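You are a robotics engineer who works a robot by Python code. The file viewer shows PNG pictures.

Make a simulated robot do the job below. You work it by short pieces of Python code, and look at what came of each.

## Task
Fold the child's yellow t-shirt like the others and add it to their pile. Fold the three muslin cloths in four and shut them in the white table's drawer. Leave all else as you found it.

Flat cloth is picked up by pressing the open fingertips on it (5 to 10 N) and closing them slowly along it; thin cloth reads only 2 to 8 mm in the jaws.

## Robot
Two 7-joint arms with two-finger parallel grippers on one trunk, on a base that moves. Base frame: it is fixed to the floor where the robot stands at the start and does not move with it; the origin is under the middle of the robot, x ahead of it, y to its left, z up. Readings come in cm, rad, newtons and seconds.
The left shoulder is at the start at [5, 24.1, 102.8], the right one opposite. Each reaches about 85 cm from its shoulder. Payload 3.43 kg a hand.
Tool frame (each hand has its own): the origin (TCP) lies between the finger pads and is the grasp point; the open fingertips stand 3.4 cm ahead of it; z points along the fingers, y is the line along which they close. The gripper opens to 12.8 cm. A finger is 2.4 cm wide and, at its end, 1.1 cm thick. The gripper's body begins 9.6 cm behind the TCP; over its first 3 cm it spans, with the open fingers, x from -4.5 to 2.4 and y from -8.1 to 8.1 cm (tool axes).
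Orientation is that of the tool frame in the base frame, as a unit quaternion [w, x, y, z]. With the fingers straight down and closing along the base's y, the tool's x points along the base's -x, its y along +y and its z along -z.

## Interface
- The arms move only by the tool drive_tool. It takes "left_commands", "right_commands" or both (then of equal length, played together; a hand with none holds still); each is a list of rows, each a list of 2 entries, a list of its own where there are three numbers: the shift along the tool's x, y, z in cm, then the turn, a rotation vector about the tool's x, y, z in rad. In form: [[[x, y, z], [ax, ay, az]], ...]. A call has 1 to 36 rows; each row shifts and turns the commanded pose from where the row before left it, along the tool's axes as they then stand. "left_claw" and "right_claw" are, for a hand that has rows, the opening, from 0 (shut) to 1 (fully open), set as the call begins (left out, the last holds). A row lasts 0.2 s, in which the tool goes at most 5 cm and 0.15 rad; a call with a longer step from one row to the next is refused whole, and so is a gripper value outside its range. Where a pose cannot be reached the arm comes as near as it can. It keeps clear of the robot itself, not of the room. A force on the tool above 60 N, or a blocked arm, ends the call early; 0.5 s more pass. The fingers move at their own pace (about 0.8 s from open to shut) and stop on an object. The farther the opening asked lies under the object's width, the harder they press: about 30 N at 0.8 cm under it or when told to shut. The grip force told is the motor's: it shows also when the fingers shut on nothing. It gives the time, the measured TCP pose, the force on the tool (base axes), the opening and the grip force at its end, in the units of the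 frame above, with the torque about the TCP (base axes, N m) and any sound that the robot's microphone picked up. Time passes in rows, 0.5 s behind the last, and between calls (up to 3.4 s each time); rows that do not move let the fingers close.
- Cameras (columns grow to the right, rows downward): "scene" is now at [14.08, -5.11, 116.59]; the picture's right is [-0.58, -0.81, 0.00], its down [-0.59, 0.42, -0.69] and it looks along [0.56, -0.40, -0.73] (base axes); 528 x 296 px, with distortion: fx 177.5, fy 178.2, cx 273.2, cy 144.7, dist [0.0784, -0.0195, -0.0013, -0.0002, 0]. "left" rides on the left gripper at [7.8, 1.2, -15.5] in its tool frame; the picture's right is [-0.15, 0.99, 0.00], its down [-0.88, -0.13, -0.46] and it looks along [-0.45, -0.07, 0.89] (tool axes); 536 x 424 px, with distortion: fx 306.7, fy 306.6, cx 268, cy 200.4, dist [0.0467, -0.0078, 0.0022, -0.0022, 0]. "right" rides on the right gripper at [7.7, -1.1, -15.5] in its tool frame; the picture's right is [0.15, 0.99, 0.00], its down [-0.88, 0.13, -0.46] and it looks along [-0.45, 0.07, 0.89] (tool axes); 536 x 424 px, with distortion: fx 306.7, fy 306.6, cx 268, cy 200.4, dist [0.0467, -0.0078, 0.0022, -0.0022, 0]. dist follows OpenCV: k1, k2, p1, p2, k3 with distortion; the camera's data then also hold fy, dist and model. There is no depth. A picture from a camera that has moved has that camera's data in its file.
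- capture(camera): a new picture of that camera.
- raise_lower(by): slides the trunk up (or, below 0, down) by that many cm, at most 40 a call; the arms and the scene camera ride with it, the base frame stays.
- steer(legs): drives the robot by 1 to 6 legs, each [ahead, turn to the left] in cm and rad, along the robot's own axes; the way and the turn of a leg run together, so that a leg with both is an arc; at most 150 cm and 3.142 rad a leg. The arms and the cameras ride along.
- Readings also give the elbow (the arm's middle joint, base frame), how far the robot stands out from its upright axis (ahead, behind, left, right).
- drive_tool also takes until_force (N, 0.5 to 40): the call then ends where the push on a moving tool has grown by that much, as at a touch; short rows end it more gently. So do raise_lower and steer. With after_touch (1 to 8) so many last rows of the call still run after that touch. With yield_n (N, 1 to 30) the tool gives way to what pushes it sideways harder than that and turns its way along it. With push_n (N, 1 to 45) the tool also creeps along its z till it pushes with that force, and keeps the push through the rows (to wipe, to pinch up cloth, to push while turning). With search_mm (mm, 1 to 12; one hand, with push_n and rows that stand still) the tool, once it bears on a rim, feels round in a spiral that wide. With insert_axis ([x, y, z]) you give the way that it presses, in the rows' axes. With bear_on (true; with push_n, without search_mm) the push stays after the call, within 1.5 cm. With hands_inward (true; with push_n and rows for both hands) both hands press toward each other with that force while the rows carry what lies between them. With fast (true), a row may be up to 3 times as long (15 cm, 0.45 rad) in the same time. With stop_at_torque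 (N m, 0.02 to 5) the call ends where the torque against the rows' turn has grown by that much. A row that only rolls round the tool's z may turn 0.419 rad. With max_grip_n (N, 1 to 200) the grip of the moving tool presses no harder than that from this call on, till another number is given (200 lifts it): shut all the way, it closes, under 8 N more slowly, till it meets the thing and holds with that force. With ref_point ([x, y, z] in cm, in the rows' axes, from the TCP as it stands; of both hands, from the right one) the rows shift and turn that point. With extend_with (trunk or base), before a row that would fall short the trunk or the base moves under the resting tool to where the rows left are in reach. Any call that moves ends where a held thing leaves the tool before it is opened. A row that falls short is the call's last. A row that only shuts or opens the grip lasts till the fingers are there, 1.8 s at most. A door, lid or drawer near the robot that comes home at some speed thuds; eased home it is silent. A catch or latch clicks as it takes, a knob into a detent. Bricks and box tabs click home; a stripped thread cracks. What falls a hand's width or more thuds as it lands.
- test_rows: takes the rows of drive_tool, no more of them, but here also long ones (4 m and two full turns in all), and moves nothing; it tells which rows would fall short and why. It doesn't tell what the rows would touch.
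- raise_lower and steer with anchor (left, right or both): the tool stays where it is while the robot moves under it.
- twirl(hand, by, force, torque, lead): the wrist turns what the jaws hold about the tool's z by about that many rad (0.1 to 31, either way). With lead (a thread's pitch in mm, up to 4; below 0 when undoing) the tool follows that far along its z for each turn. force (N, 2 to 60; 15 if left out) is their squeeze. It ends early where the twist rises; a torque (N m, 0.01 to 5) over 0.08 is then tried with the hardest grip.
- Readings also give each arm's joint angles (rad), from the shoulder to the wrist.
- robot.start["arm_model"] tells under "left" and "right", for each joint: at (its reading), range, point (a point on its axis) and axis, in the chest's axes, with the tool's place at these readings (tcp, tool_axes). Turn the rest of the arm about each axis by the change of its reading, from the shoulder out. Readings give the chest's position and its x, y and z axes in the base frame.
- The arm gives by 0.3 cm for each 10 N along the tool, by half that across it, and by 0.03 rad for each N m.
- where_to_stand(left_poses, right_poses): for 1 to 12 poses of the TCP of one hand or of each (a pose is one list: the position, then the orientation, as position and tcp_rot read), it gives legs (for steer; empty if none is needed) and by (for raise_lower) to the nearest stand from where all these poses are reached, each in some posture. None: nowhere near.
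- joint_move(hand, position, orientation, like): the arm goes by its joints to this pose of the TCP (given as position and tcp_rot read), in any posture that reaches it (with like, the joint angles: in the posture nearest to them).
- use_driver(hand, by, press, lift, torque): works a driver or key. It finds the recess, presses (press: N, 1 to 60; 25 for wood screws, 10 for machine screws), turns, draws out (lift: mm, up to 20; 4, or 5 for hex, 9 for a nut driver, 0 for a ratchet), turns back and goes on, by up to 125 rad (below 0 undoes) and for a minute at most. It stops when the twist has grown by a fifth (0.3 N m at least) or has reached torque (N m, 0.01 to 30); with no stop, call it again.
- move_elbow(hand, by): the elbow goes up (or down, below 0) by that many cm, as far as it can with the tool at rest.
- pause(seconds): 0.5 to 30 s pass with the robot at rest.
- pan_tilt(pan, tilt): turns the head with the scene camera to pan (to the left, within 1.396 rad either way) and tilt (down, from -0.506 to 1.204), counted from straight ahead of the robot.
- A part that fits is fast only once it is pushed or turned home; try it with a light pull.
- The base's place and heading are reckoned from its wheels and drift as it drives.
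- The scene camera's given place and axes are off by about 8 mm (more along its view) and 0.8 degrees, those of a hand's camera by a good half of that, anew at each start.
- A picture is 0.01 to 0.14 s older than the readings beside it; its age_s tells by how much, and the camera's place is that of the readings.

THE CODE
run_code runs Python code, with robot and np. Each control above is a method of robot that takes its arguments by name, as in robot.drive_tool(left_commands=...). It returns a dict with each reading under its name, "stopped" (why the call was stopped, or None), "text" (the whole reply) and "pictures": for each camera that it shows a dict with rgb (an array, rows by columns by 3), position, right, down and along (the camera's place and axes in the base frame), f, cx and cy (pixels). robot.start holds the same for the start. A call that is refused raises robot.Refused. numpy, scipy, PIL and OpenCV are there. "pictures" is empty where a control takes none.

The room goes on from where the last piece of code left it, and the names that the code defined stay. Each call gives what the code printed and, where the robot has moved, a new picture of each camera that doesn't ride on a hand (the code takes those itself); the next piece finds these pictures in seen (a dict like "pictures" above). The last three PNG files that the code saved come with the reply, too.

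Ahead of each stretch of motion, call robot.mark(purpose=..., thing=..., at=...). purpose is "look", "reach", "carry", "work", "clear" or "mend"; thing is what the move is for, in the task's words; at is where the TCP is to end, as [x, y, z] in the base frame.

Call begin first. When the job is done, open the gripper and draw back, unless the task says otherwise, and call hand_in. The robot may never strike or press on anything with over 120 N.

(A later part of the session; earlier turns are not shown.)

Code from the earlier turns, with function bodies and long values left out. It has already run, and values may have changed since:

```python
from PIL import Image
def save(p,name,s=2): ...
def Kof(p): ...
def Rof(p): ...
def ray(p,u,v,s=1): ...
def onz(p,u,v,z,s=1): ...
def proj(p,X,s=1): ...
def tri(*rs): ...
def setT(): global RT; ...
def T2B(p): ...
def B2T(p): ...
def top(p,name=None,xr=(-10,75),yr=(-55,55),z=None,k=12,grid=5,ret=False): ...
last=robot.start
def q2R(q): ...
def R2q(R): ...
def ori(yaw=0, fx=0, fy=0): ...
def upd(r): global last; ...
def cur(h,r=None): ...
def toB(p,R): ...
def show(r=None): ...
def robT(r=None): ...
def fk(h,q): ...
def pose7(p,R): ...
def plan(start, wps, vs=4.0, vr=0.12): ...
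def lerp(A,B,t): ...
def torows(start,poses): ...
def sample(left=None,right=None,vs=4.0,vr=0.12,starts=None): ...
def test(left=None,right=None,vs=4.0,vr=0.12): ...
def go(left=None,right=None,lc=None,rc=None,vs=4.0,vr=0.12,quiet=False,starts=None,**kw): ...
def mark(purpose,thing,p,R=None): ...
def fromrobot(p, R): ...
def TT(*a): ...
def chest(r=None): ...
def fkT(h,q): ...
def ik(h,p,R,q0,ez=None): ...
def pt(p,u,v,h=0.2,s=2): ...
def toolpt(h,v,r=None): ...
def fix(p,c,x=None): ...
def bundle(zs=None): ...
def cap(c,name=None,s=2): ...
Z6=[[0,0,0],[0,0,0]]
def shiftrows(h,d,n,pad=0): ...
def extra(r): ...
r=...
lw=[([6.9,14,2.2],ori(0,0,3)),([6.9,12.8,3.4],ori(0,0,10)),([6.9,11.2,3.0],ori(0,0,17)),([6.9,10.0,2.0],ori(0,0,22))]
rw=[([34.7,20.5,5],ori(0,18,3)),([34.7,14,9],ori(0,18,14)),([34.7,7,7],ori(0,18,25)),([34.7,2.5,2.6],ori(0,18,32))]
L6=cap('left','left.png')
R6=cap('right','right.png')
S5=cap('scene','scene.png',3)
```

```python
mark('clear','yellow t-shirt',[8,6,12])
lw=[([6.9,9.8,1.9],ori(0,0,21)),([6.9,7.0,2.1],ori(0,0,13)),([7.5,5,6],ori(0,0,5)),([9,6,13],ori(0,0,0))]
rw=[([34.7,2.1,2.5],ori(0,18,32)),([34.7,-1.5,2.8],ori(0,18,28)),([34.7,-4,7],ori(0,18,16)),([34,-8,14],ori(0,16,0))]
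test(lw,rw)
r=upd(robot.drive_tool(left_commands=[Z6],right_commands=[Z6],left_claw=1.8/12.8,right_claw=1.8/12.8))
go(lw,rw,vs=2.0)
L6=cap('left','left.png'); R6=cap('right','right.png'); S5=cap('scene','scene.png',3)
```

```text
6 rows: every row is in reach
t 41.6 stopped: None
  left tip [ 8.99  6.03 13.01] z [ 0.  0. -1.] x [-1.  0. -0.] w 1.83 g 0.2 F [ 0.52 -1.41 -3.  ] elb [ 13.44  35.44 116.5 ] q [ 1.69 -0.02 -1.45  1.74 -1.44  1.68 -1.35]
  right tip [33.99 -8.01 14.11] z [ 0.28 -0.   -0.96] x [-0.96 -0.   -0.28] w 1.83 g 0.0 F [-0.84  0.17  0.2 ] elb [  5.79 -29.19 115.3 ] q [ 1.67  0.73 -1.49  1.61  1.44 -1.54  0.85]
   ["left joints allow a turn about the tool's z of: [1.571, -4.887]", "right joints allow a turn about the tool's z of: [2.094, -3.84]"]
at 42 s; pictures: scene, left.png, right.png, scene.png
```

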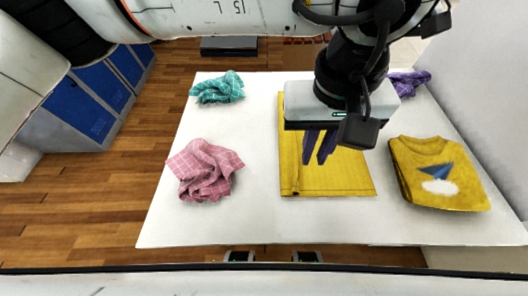

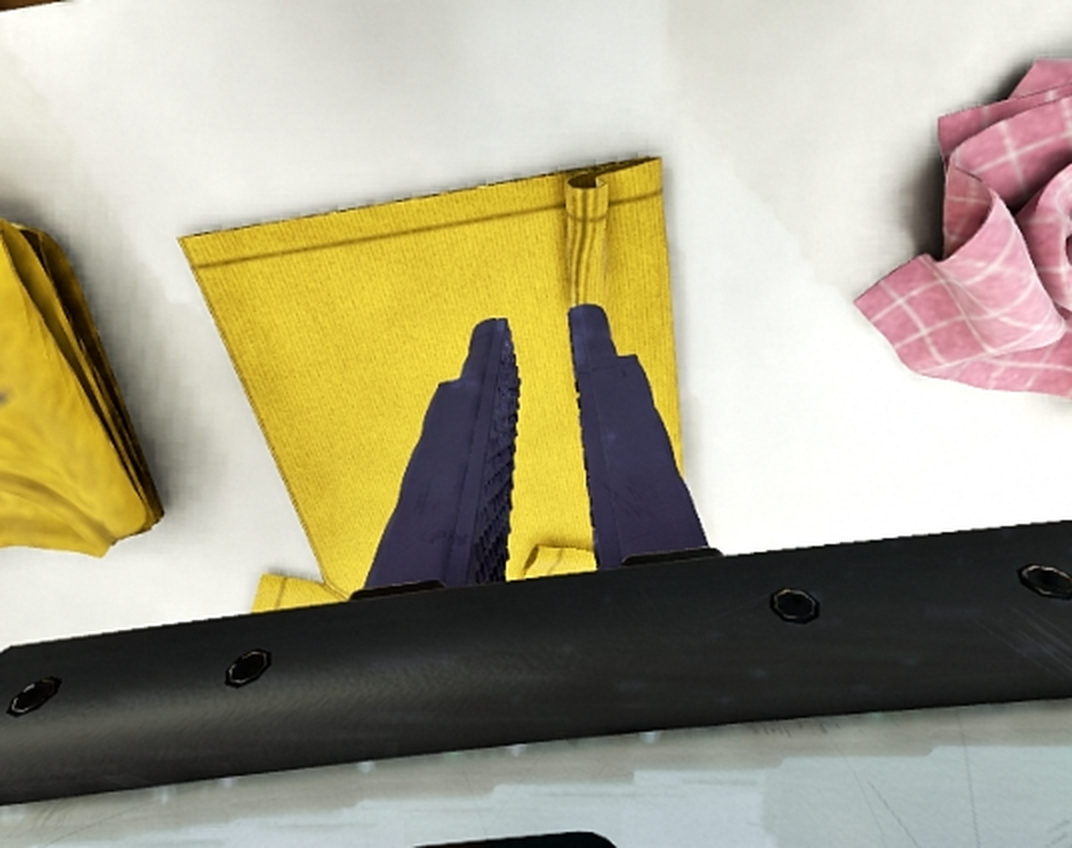

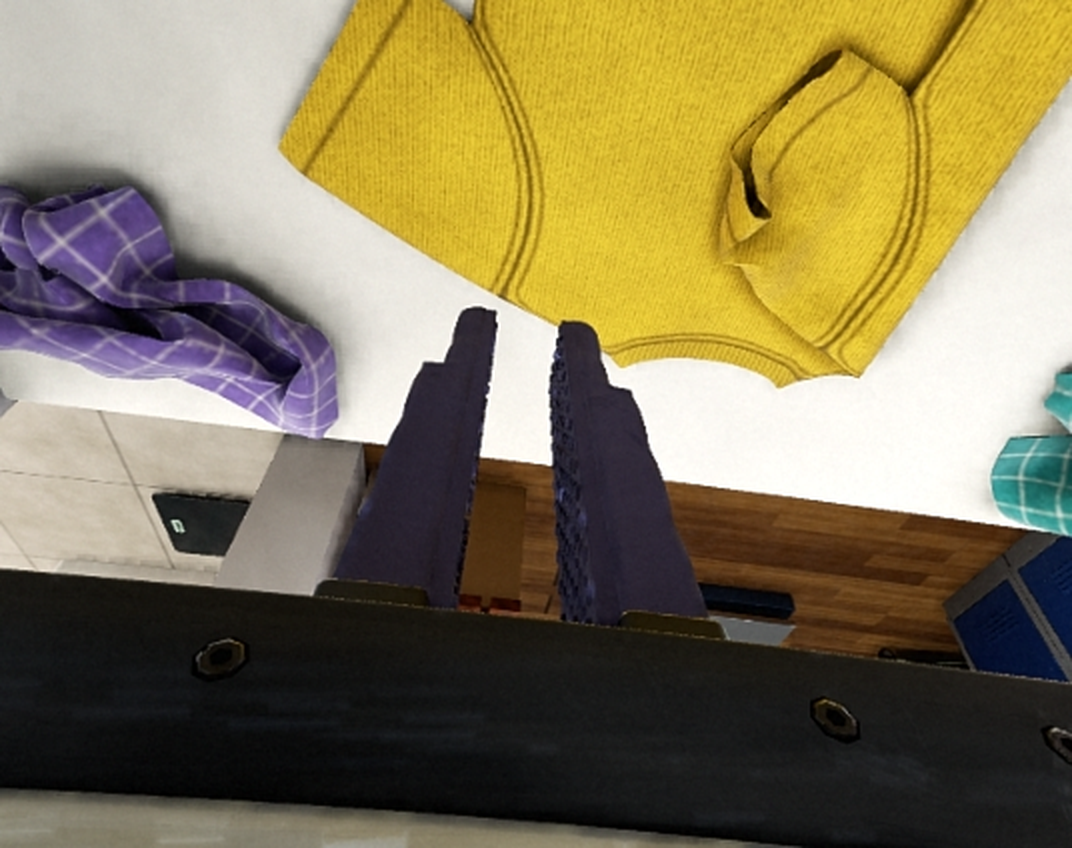

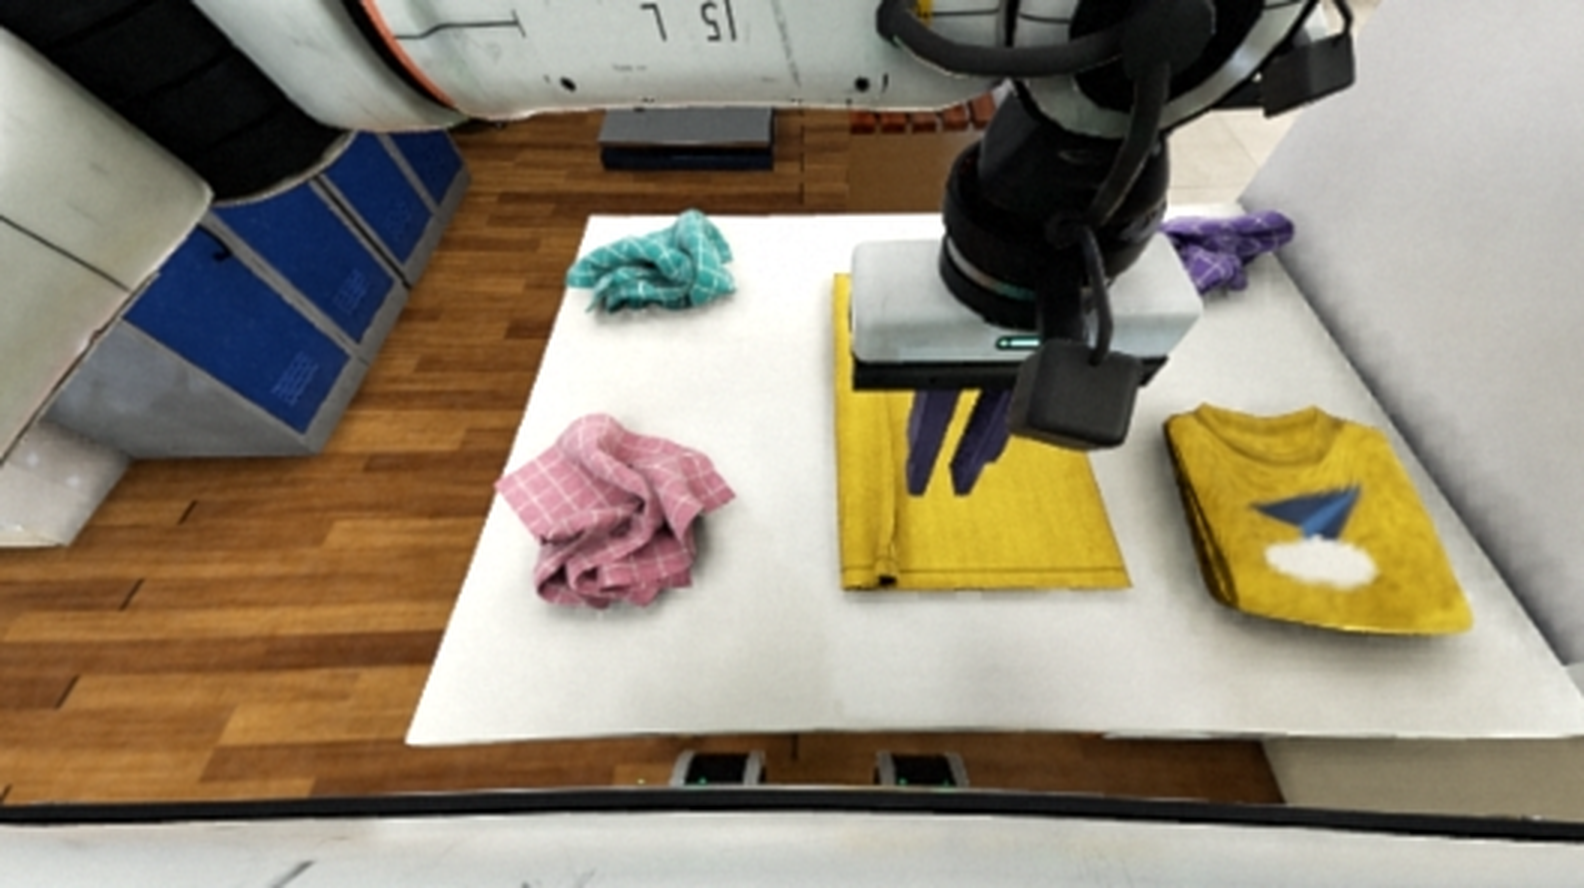

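```python
print('slvR',pt(R6,279,148,.35),'pit',pt(R6,472,20,.35),'hemR',pt(L6,177,238,.35),'foldL',pt(L6,661,157,.7),pt(R6,861,376,.7),'neck',pt(R6,619,367,.35),pt(R6,781,388,.35))
mark('reach','yellow t-shirt',[6.8,-10.4,0])
r=upd(robot.steer(legs=[[0,-0.16]])); show(); print(robT())
L6=cap('left','left.png'); R6=cap('right','right.png')
lw=[([7.5,-7,7],ori()),([6.8,-10.4,3],ori())]; rw=[([35,-16,8],ori(0,16)),([35,-18.4,3.4],ori(0,16))]
test(lw+[([6.8,-10.4,0.4],ori()),([6.8,-6,4.5],ori(0,0,-15)),([6.8,0,2],ori(0,0,-35))],rw+[([35,-18.4,.7],ori(0,16)),([35,-6,11],ori(0,16,-15)),([35,7,3],ori(0,16,-35))])
```

```text
slvR [ 34.94 -20.25] pit [ 28.3  -11.64] hemR [  5.45 -11.72] foldL [ 5.26 12.31] [42.97 12.64] neck [45.12 -1.44] [44.98  8.73]
t 42.7 stopped: None
  left tip [ 7.25  1.12 12.99] z [ 0.  0. -1.] x [-0.99  0.16 -0.  ] w 1.83 g 0.0 F [ 1.91 -0.35  2.  ] elb [ 16.33  29.5  116.5 ] q [ 1.69 -0.02 -1.45  1.73 -1.44  1.68 -1.35]
  right tip [ 29.68 -16.66  14.07] z [ 0.27 -0.05 -0.96] x [-0.95  0.15 -0.28] w 1.83 g 0.0 F [-0.63 -0.06 -0.2 ] elb [ -1.53 -33.15 115.3 ] q [ 1.67  0.73 -1.49  1.61  1.44 -1.54  0.85]
(array([-22.59,  14.71]), -0.181, 112.71)
13 rows: left hand would fall short: row 4 (row 4: the arm would meet the robot's body; short by 3.6 cm and 0.0 rad; another posture of the arm reaches the last pose; with extend_with the robot looks for a place from which the rows are in reach)
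right hand would fall short: row 13 (row 13: the arm would meet the robot's body; short by 3.0 cm and 0.07 rad; no clear posture reaches the last pose from here; it does with the tool turned by [0.471, -0.175, 0.14] rad about the base axes; with extend_with the robot looks for a place from which the rows are in reach)
at 43 s; pictures: scene, left.png, right.png
```

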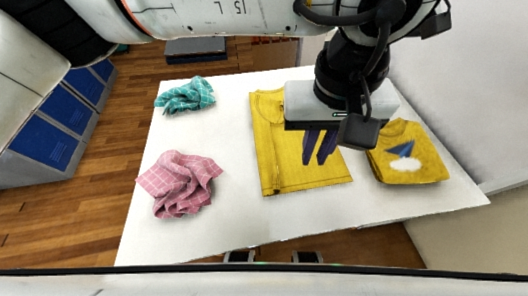

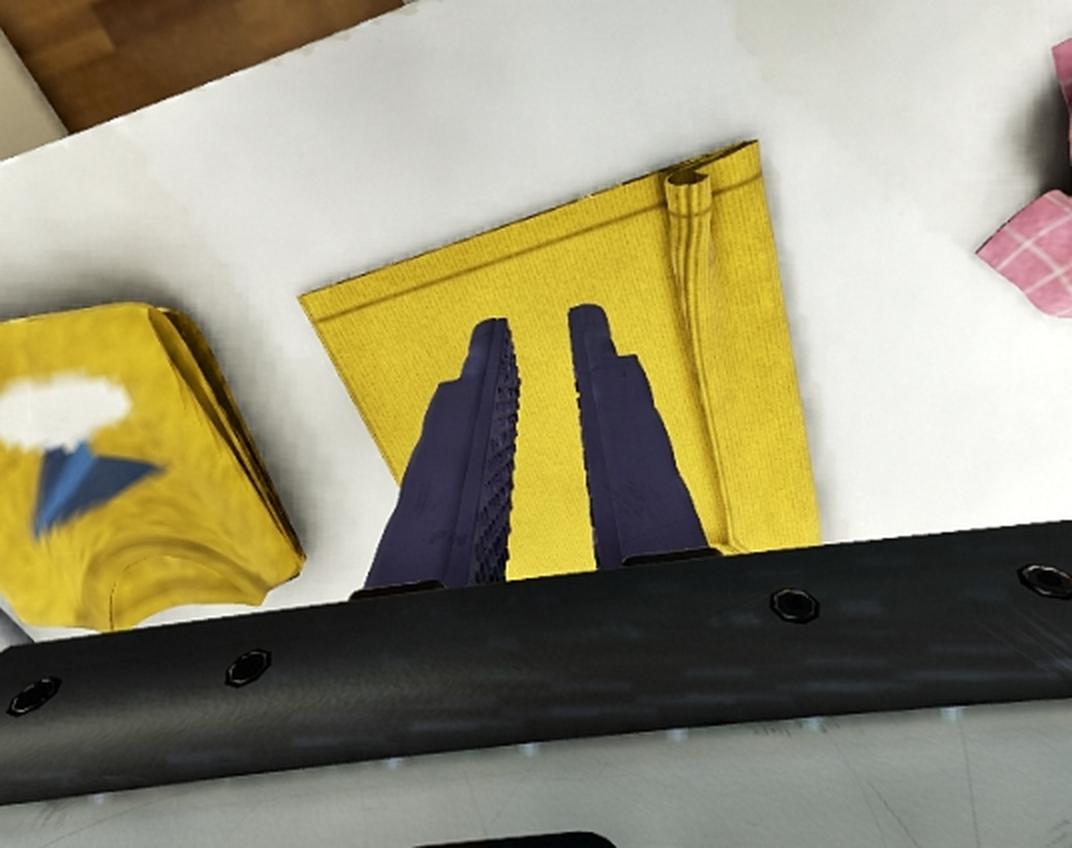

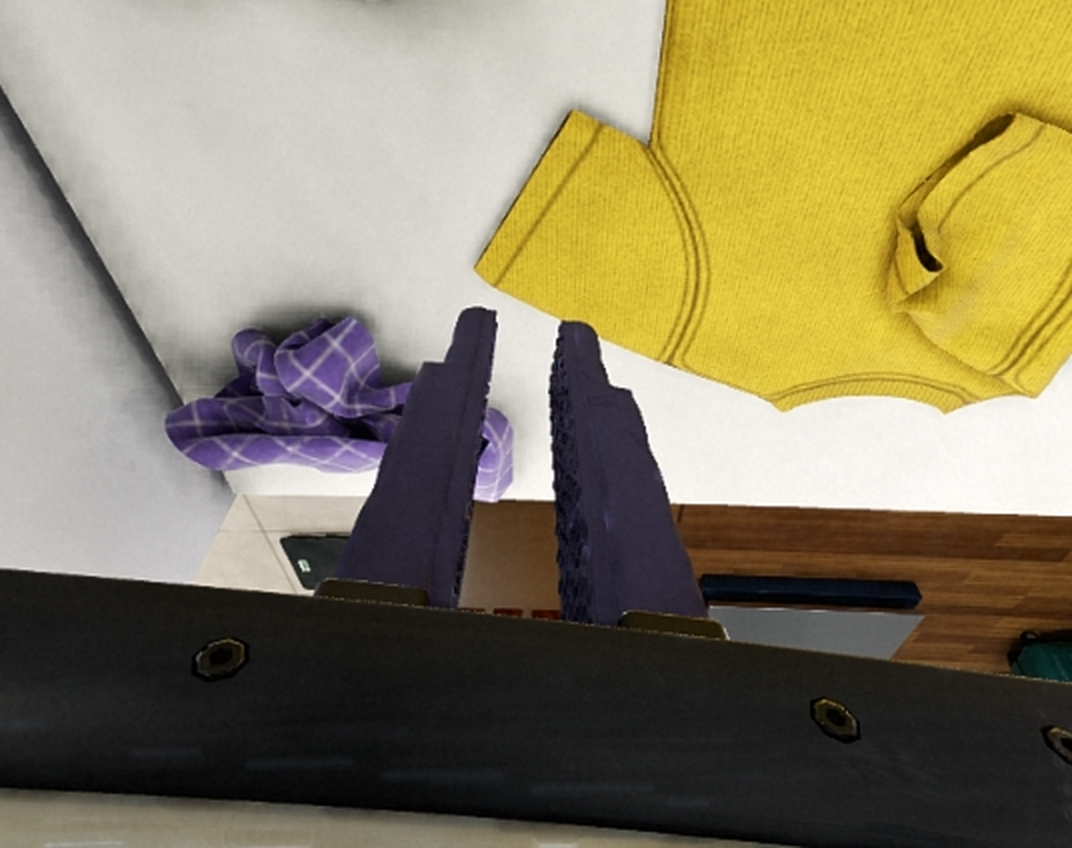

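```python
print('slvR',pt(R6,474,267,.35),'hemR',pt(L6,299,296,.35),'foldL',pt(L6,758,140,.7),pt(R6,1036,396,.7))
for nm,R in [('v',ori()),('yaw90',ori(90)),('yaw90 lean',ori(90,0,-20)),('back',ori(0,-15)),('fwd',ori(0,15))]:
    print(nm,end=' '); test([([7.5,-7,7],R),([6.8,-10.4,3],R),([6.8,-10.4,.4],R)],vs=2)
for ez in (28,34,40,46):
    q,e=ik('left',np.array([6.8,-10.4,.4]),ori(),np.array(last['left_joint angles']),ez); print(ez,q,e,fkT('left',q)[2][3])
```

```text
slvR [ 34.84 -20.24] hemR [  5.42 -11.56] foldL [ 5.27 12.33] [43.12 12.76]
v 9 rows: left hand would fall short: row 7, 8, 9 (row 7: the arm would meet the robot's body; short by 2.0 cm and 0.0 rad; no clear posture reaches the last pose from here; it does with the tool turned by [-0.244, 0.105, 0.0] rad about the base axes; with extend_with the robot looks for a place from which the rows are in reach)
yaw90 19 rows: left hand would fall short: row 17, 18 (row 17: the arm would meet the robot's body; short by 1.9 cm and 0.0 rad; no clear posture reaches the last pose from here; it does with the tool turned by [-0.244, -0.087, 0.0] rad about the base axes; with extend_with the robot looks for a place from which the rows are in reach)
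yaw90 lean 19 rows: every row is in reach
back 10 rows: left hand would fall short: row 8, 9 (row 8: the arm would meet the robot's body; short by 1.6 cm and 0.0 rad; no clear posture reaches the last pose from here; it does with the tool turned by [-0.227, 0.105, 0.07] rad about the base axes; with extend_with the robot looks for a place from which the rows are in reach)
fwd 10 rows: left hand would fall short: row 6, 7, 8, 9 (row 6: the arm would meet the robot's body; short by 1.6 cm and 0.035 rad; no clear posture reaches the last pose from here; it does with the tool turned by [-0.227, 0.105, -0.07] rad about the base axes; with extend_with the robot looks for a place from which the rows are in reach)
28 [ 1.4  -0.39 -1.59  1.21 -1.74  1.56 -1.36] 2.7921182128598308e-05 [11.22 19.34 28.  ]
34 [ 1.58 -0.4  -1.77  1.22 -1.5   1.38 -1.35] 0.1080530790300333 [11.46 19.   32.76]
40 [ 1.65 -0.4  -1.83  1.25 -1.41  1.31 -1.35] 0.3515581227042286 [11.43 19.04 34.57]
46 [ 1.7  -0.4  -1.87  1.26 -1.35  1.25 -1.35] 0.5599026390313735 [11.34 19.07 35.81]
at 43 s; pictures: scene
```

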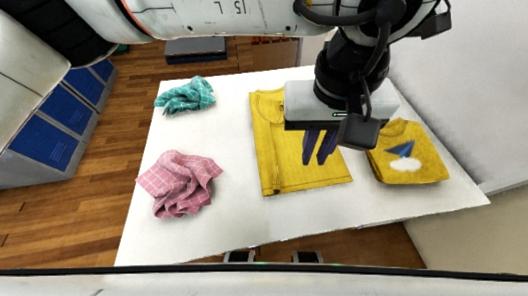

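```python
r=upd(robot.steer(legs=[[0,-0.12]])); print(robT())
L6=cap('left','left.png'); R6=cap('right','right.png')
lw=[([7.0,-8,7],ori()),([6.9,-10.4,2.5],ori())]; rw=[([34,-18.4,7],ori(0,16)),([35,-18.4,2.9],ori(0,16))]
test(lw+[([6.8,-10.4,0.4],ori()),([6.8,-6,4.5],ori(0,0,-15)),([6.8,1,2],ori(0,0,-35))],rw+[([35,-18.4,.7],ori(0,16)),([35,-6,11],ori(0,20,-8)),([35,8,3],ori(0,24,-12))])
```

```text
(array([-22.46,  14.3 ]), -0.301, 112.71)
13 rows: every row is in reach
at 44 s; pictures: scene, left.png, right.png
```

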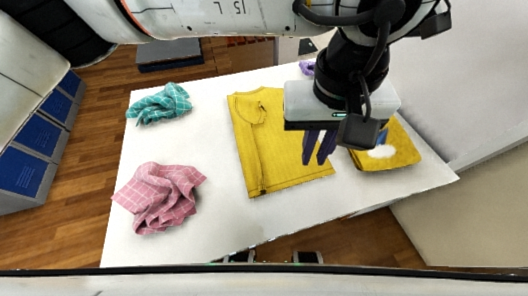

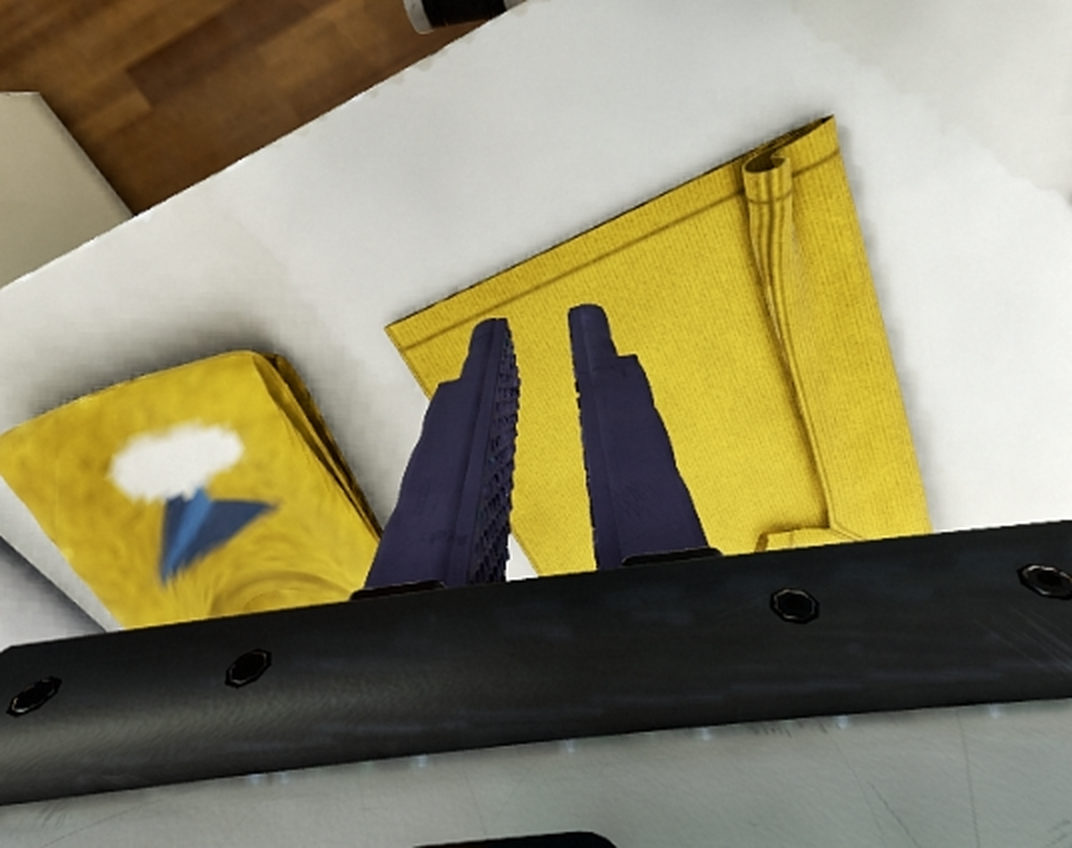

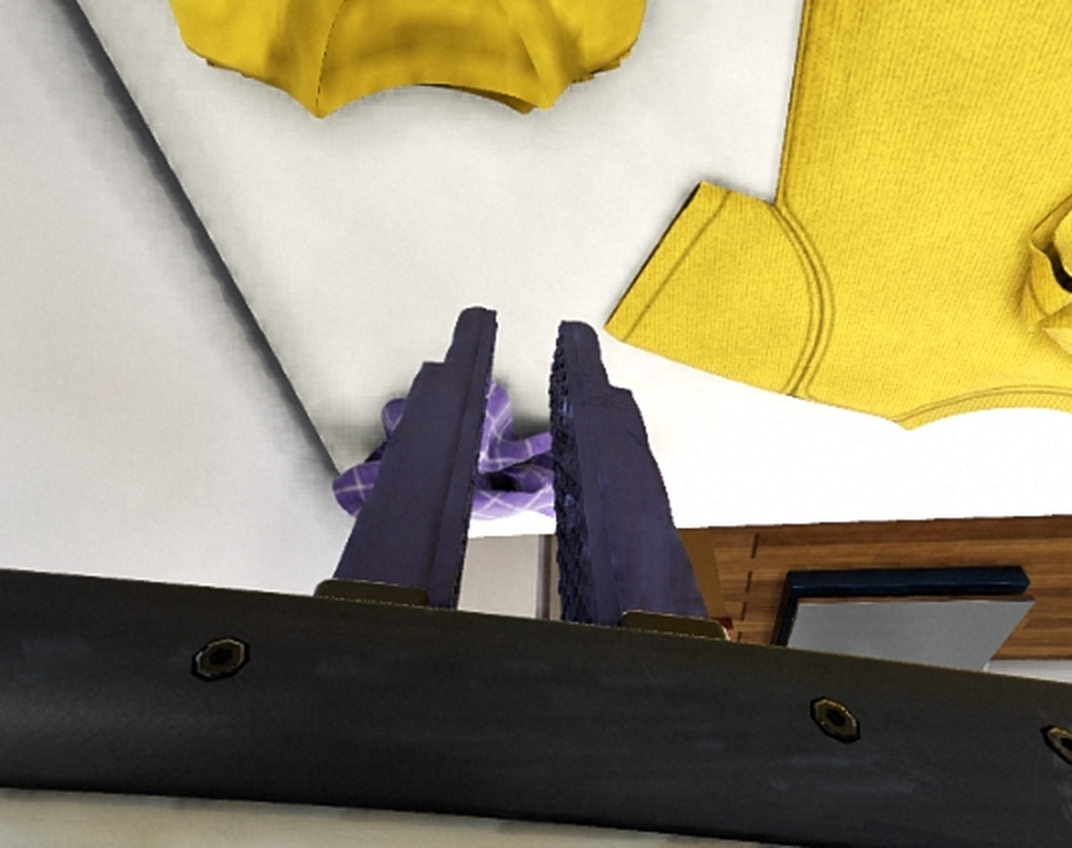

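```python
sl=pt(R6,604,328,.35); hm=pt(L6,385,326,.35); print(sl,hm,'foldL',pt(L6,833,115,.7))
def touch(left=None,right=None,lc=None,rc=None,hover=1.2,f=5,**kw):
    # left/right: list of waypoints, last one is the touch pose; free flight to 'hover' above it, then guarded descent
    W={h:w for h,w in (('left',left),('right',right)) if w}
    up=lambda P,d:(np.array(P[0],float)+[0,0,d],P[1])
    r=go(**{h:W[h][:-1]+[up(W[h][-1],hover)] for h in W},lc=lc,rc=rc,quiet=True,**kw)
    if r['stopped']: return r
    return go(**{h:[up(W[h][-1],-0.8)] for h in W},vs=0.5,until_force=f,quiet=True)
def pinch(hands,n=7,grip=20,pre=3):
    r=upd(robot.drive_tool(**{h+'_commands':[Z6]*pre for h in hands},push_n=n)); extra(r)
    r=upd(robot.drive_tool(**{h+'_commands':[Z6]*2 for h in hands},**{h+'_claw':0 for h in hands},push_n=n,max_grip_n=grip)); show(); extra(r)
    return r
def extra(r): 
    e=[l for l in r['text'].split('\n') if not l.startswith(('left_','right_','time_s','trunk','robot x','stands','chest','head','left joints','right joints','stopped in row'))]
    if e: print('  ',e)
pl=[hm[0]+1.5,hm[1]+1.5,0.45]; pr=[sl[0]-0.2,sl[1]+2.3,0.78]
mark('reach','yellow t-shirt',pl)
touch([([pl[0],pl[1]+1,7],ori()),(pl,ori())],[([pr[0]-1,pr[1]-1,7],ori(0,16)),(pr,ori(0,16))],lc=2.4,rc=2.4)
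L7=cap('left','left.png'); R7=cap('right','right.png')
```

```text
[ 35.01 -20.18] [  5.39 -11.53] foldL [ 5.25 12.35]
   ["left joints allow a turn about the tool's z of: [1.745, -4.189]", "right joints allow a turn about the tool's z of: [2.618, -3.491]"]
t 46.8 stopped: stopped in row 5 (left hand): the force on the tool changed by as much as was asked; the commanded pose now lies on the row's line, as far along as the tool got
  left tip [  6.83 -10.04   0.5 ] z [-0. -0. -1.] x [-1.    0.01  0.  ] w 2.43 g 0.1 F [ 0.24 -1.76  1.4 ] elb [ 14.83  18.96 110.3 ] q [ 1.49 -0.23 -1.67  1.37 -1.63  1.47 -1.24]
  right tip [ 34.85 -17.83   0.77] z [ 0.27  0.   -0.96] x [-0.96 -0.   -0.27] w 2.43 g 0.0 F [-1.08 -0.05  0.5 ] elb [ -0.49 -28.63 109.  ] q [ 1.44  0.42 -1.55  1.15  1.35 -1.24  0.46]
   ["left joints allow a turn about the tool's z of: [1.745, -4.189]", "right joints allow a turn about the tool's z of: [2.618, -3.491]", "stopped in row 5 (left hand): the force on the tool changed by as much as was asked; the commanded pose now lies on the row's line, as far along as the tool got"]
at 47 s; pictures: scene, left.png, right.png
```

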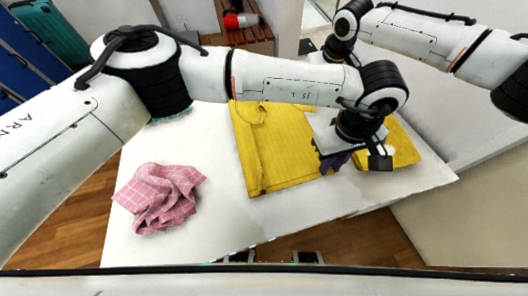

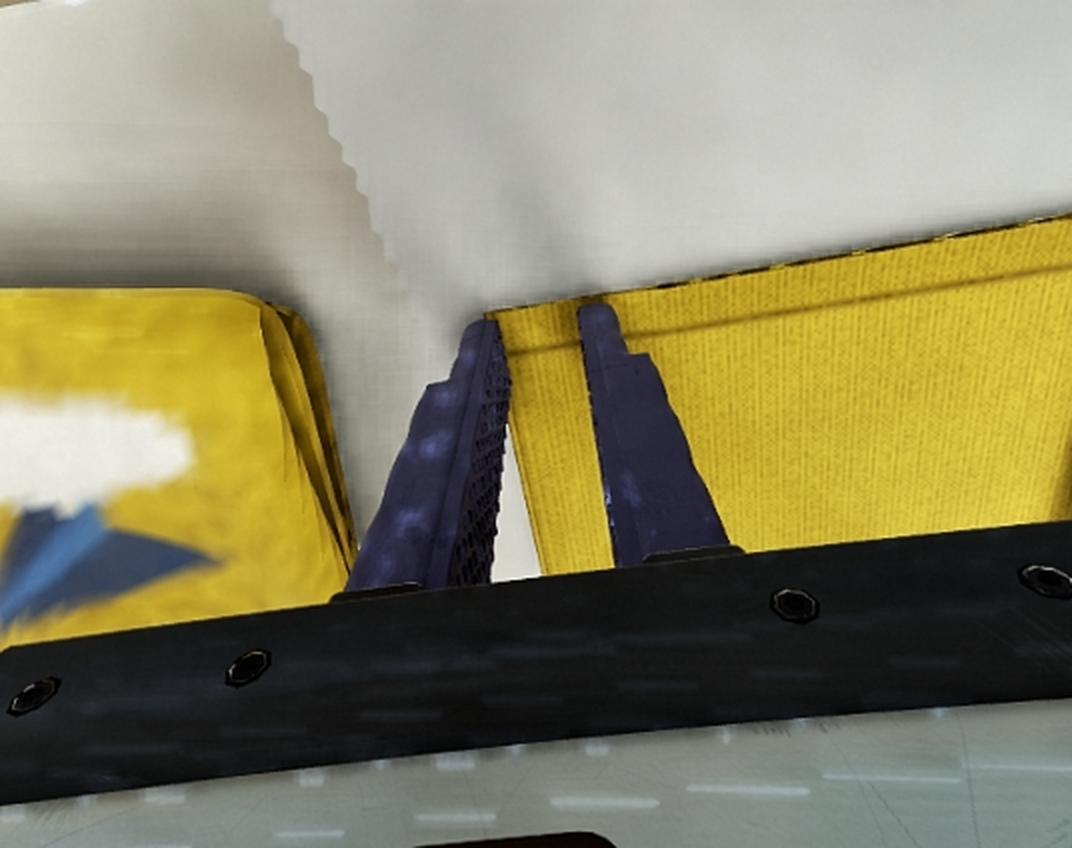

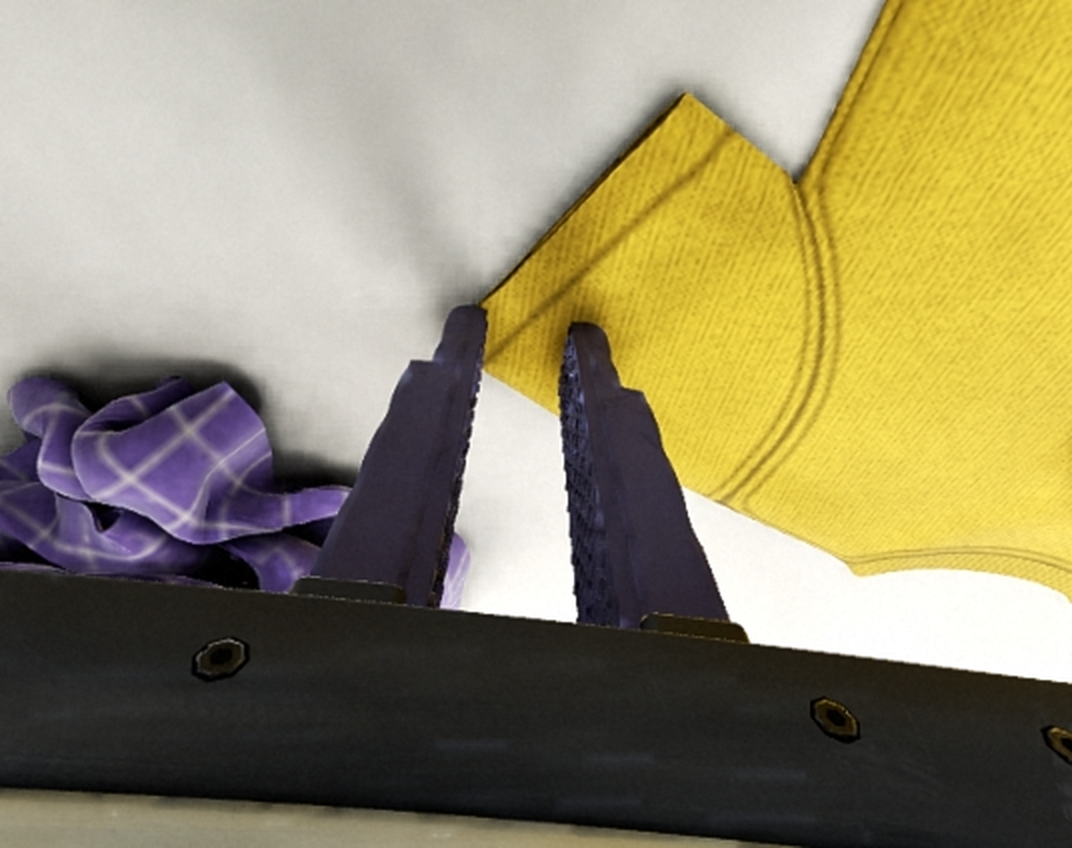

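```python
mark('work','yellow t-shirt',pl)
pinch(['left','right'])
L7=cap('left','left.png'); R7=cap('right','right.png'); S7=cap('scene')
print(pt(S7,249.5,198,.7,1),pt(S7,228,95,.7,1))
```

```text
t 52.9 stopped: None
  left tip [ 6.86 -9.96  0.46] z [ 0. -0. -1.] x [-1.  0. -0.] w 0.0 g 23.5 F [1.34 0.93 7.6 ] elb [ 14.87  18.87 110.3 ] q [ 1.49 -0.24 -1.67  1.36 -1.63  1.47 -1.24]
  right tip [ 34.95 -17.79   0.71] z [ 0.28  0.   -0.96] x [-0.96  0.   -0.28] w 0.0 g 1.4 F [-2.19 -0.99  7.  ] elb [ -0.54 -28.76 108.9 ] q [ 1.43  0.42 -1.54  1.16  1.34 -1.23  0.47]
[ 5.17 12.32] [43.27 11.55]
at 53 s; pictures: scene, left.png, right.png
```

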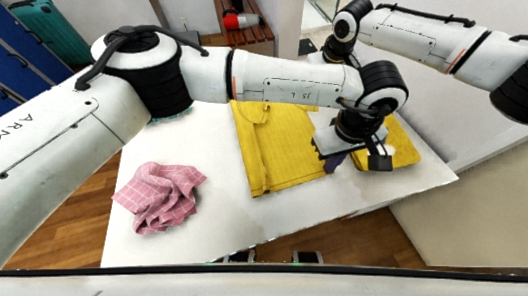

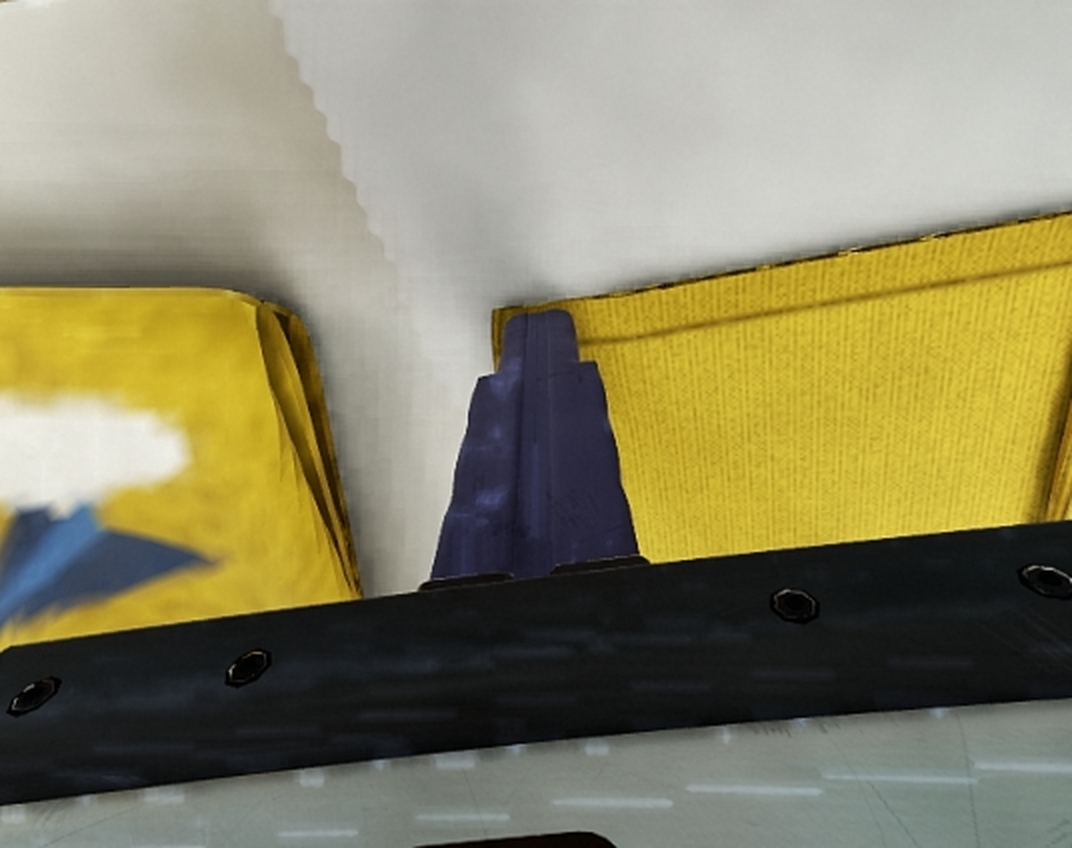

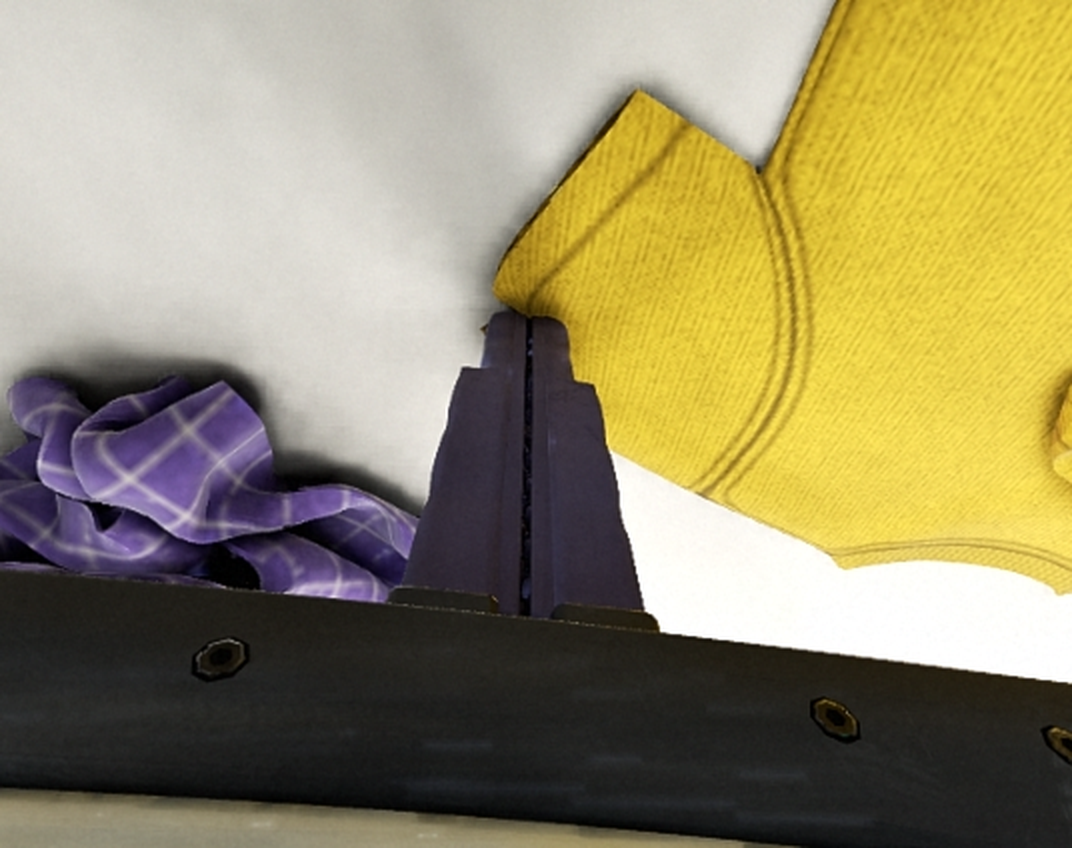

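```python
mark('mend','yellow t-shirt',pl)
a,_=cur('left'); b,_=cur('right')
go([(a+[0,0,1.8],ori())],[(b+[0,0,1.8],ori(0,16))],vs=1.0,quiet=True)
r=upd(robot.drive_tool(left_commands=[Z6],right_commands=[Z6],left_claw=3.4/12.8,right_claw=3.4/12.8)); show()
L7=cap('left','left.png'); R7=cap('right','right.png')
```

```text
t 53.8 stopped: stopped in row 2 (left hand): the held thing left the tool; the commanded pose is now the measured one
  left tip [  6.86 -10.02   1.92] z [-0. -0. -1.] x [-1.  0.  0.] w 0.0 g 23.4 F [ 0.12  0.71 -0.6 ] elb [ 14.87  18.87 111.1 ] q [ 1.52 -0.24 -1.65  1.37 -1.61  1.49 -1.24]
  right tip [ 34.96 -17.82   2.09] z [ 0.28  0.   -0.96] x [-0.96  0.   -0.28] w 0.0 g 0.0 F [-0.78  0.75 -0.1 ] elb [ -0.45 -28.72 109.5 ] q [ 1.45  0.42 -1.53  1.16  1.35 -1.27  0.46]
   ["left joints allow a turn about the tool's z of: [1.745, -4.189]", "right joints allow a turn about the tool's z of: [2.618, -3.491]", 'stopped in row 2 (left hand): the held thing left the tool; the commanded pose is now the measured one']
t 54.6 stopped: None
  left tip [  6.86 -10.02   1.95] z [ 0.  0. -1.] x [-1.  0.  0.] w 3.4 g 0.0 F [ 0.25  0.66 -0.8 ] elb [ 14.87  18.87 111.1 ] q [ 1.52 -0.24 -1.65  1.37 -1.61  1.49 -1.24]
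  right tip [ 34.95 -17.83   2.13] z [ 0.28  0.   -0.96] x [-0.96  0.   -0.28] w 3.4 g 0.1 F [-1.    0.76  0.1 ] elb [ -0.45 -28.72 109.5 ] q [ 1.45  0.43 -1.53  1.16  1.35 -1.27  0.46]
at 55 s; pictures: scene, left.png, right.png
```

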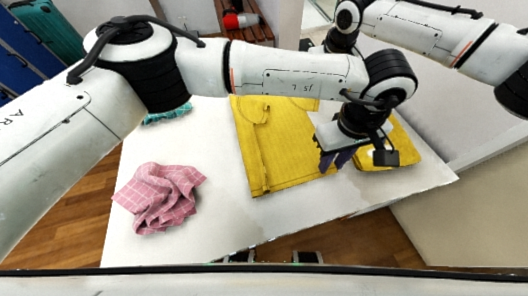

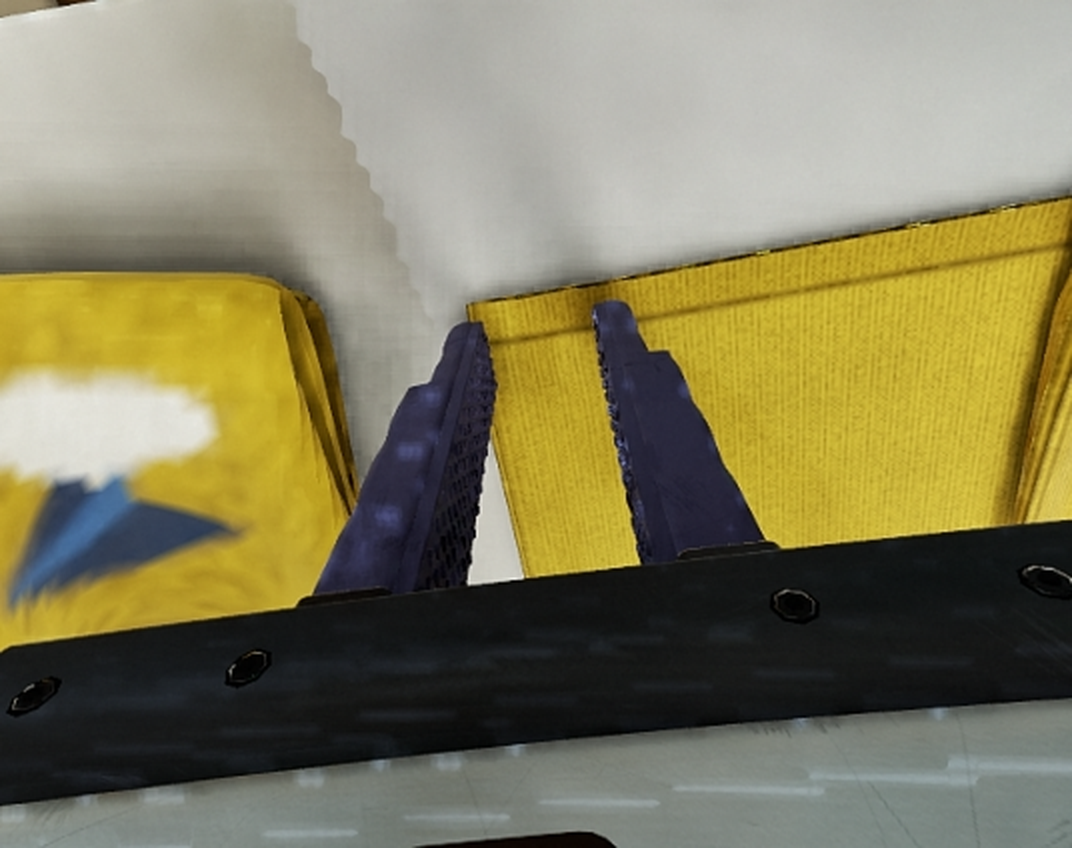

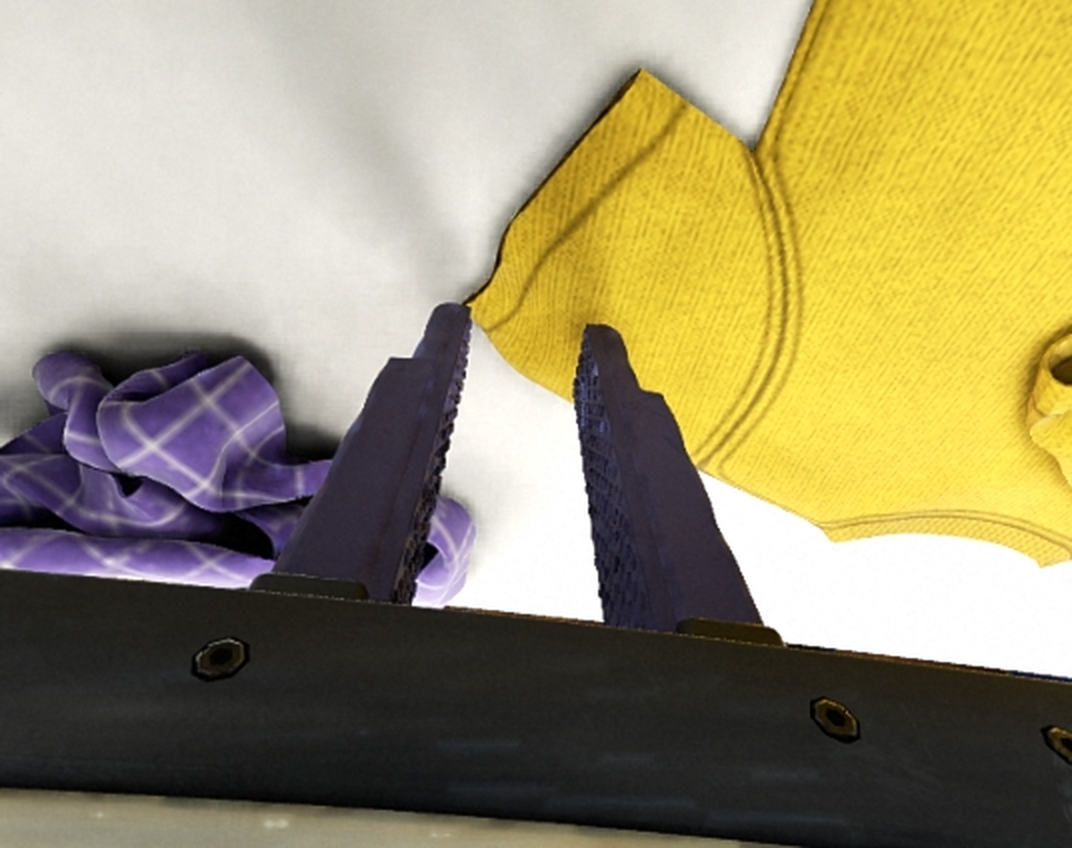

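```python
hm=pt(L7,467,303,.35); sl=pt(R7,466,303,.4); print(hm,sl)
pl=[hm[0]+1.5,hm[1]+2.3,0.45]; pr=[sl[0]-0.3,sl[1]+2.9,0.78]
mark('mend','yellow t-shirt',pl)
touch([(pl,ori())],[(pr,ori(0,16))],lc=3.7,rc=3.7,hover=0.9)
pinch(['left','right'])
L7=cap('left','left.png'); R7=cap('right','right.png'); S7=cap('scene','scene.png',3)
```

```text
[  5.46 -12.45] [ 34.62 -19.88]
   ["left joints allow a turn about the tool's z of: [1.745, -4.189]", "right joints allow a turn about the tool's z of: [2.618, -3.491]"]
t 56.7 stopped: stopped in row 4 (left hand): the force on the tool changed by as much as was asked; the commanded pose now lies on the row's line, as far along as the tool got
  left tip [  6.95 -10.17   0.51] z [ 0.  0. -1.] x [-1.  0.  0.] w 3.7 g 0.2 F [-0.67  1.01  2.1 ] elb [ 14.72  18.69 110.4 ] q [ 1.5  -0.24 -1.67  1.35 -1.62  1.47 -1.25]
  right tip [ 34.33 -16.9    0.82] z [ 0.28  0.   -0.96] x [-0.96  0.   -0.28] w 3.7 g 0.0 F [-0.52  0.42  0.6 ] elb [ -0.63 -28.8  108.8 ] q [ 1.43  0.43 -1.53  1.2   1.33 -1.26  0.5 ]
   ["left joints allow a turn about the tool's z of: [1.745, -4.189]", "right joints allow a turn about the tool's z of: [2.618, -3.491]", "stopped in row 4 (left hand): the force on the tool changed by as much as was asked; the commanded pose now lies on the row's line, as far along as the tool got"]
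t 60.1 stopped: None
  left tip [  6.95 -10.13   0.46] z [ 0.  0. -1.] x [-1. -0. -0.] w 0.43 g 19.6 F [1.02 0.9  7.3 ] elb [ 14.72  18.69 110.3 ] q [ 1.5  -0.24 -1.68  1.35 -1.62  1.47 -1.24]
  right tip [ 34.54 -16.91   0.7 ] z [ 0.28  0.   -0.96] x [-0.96 -0.   -0.28] w 0.38 g 18.0 F [-1.35  1.04  7.1 ] elb [ -0.58 -28.67 108.6 ] q [ 1.42  0.42 -1.53  1.18  1.33 -1.25  0.48]
at 60 s; pictures: scene, left.png, right.png, scene.png
```

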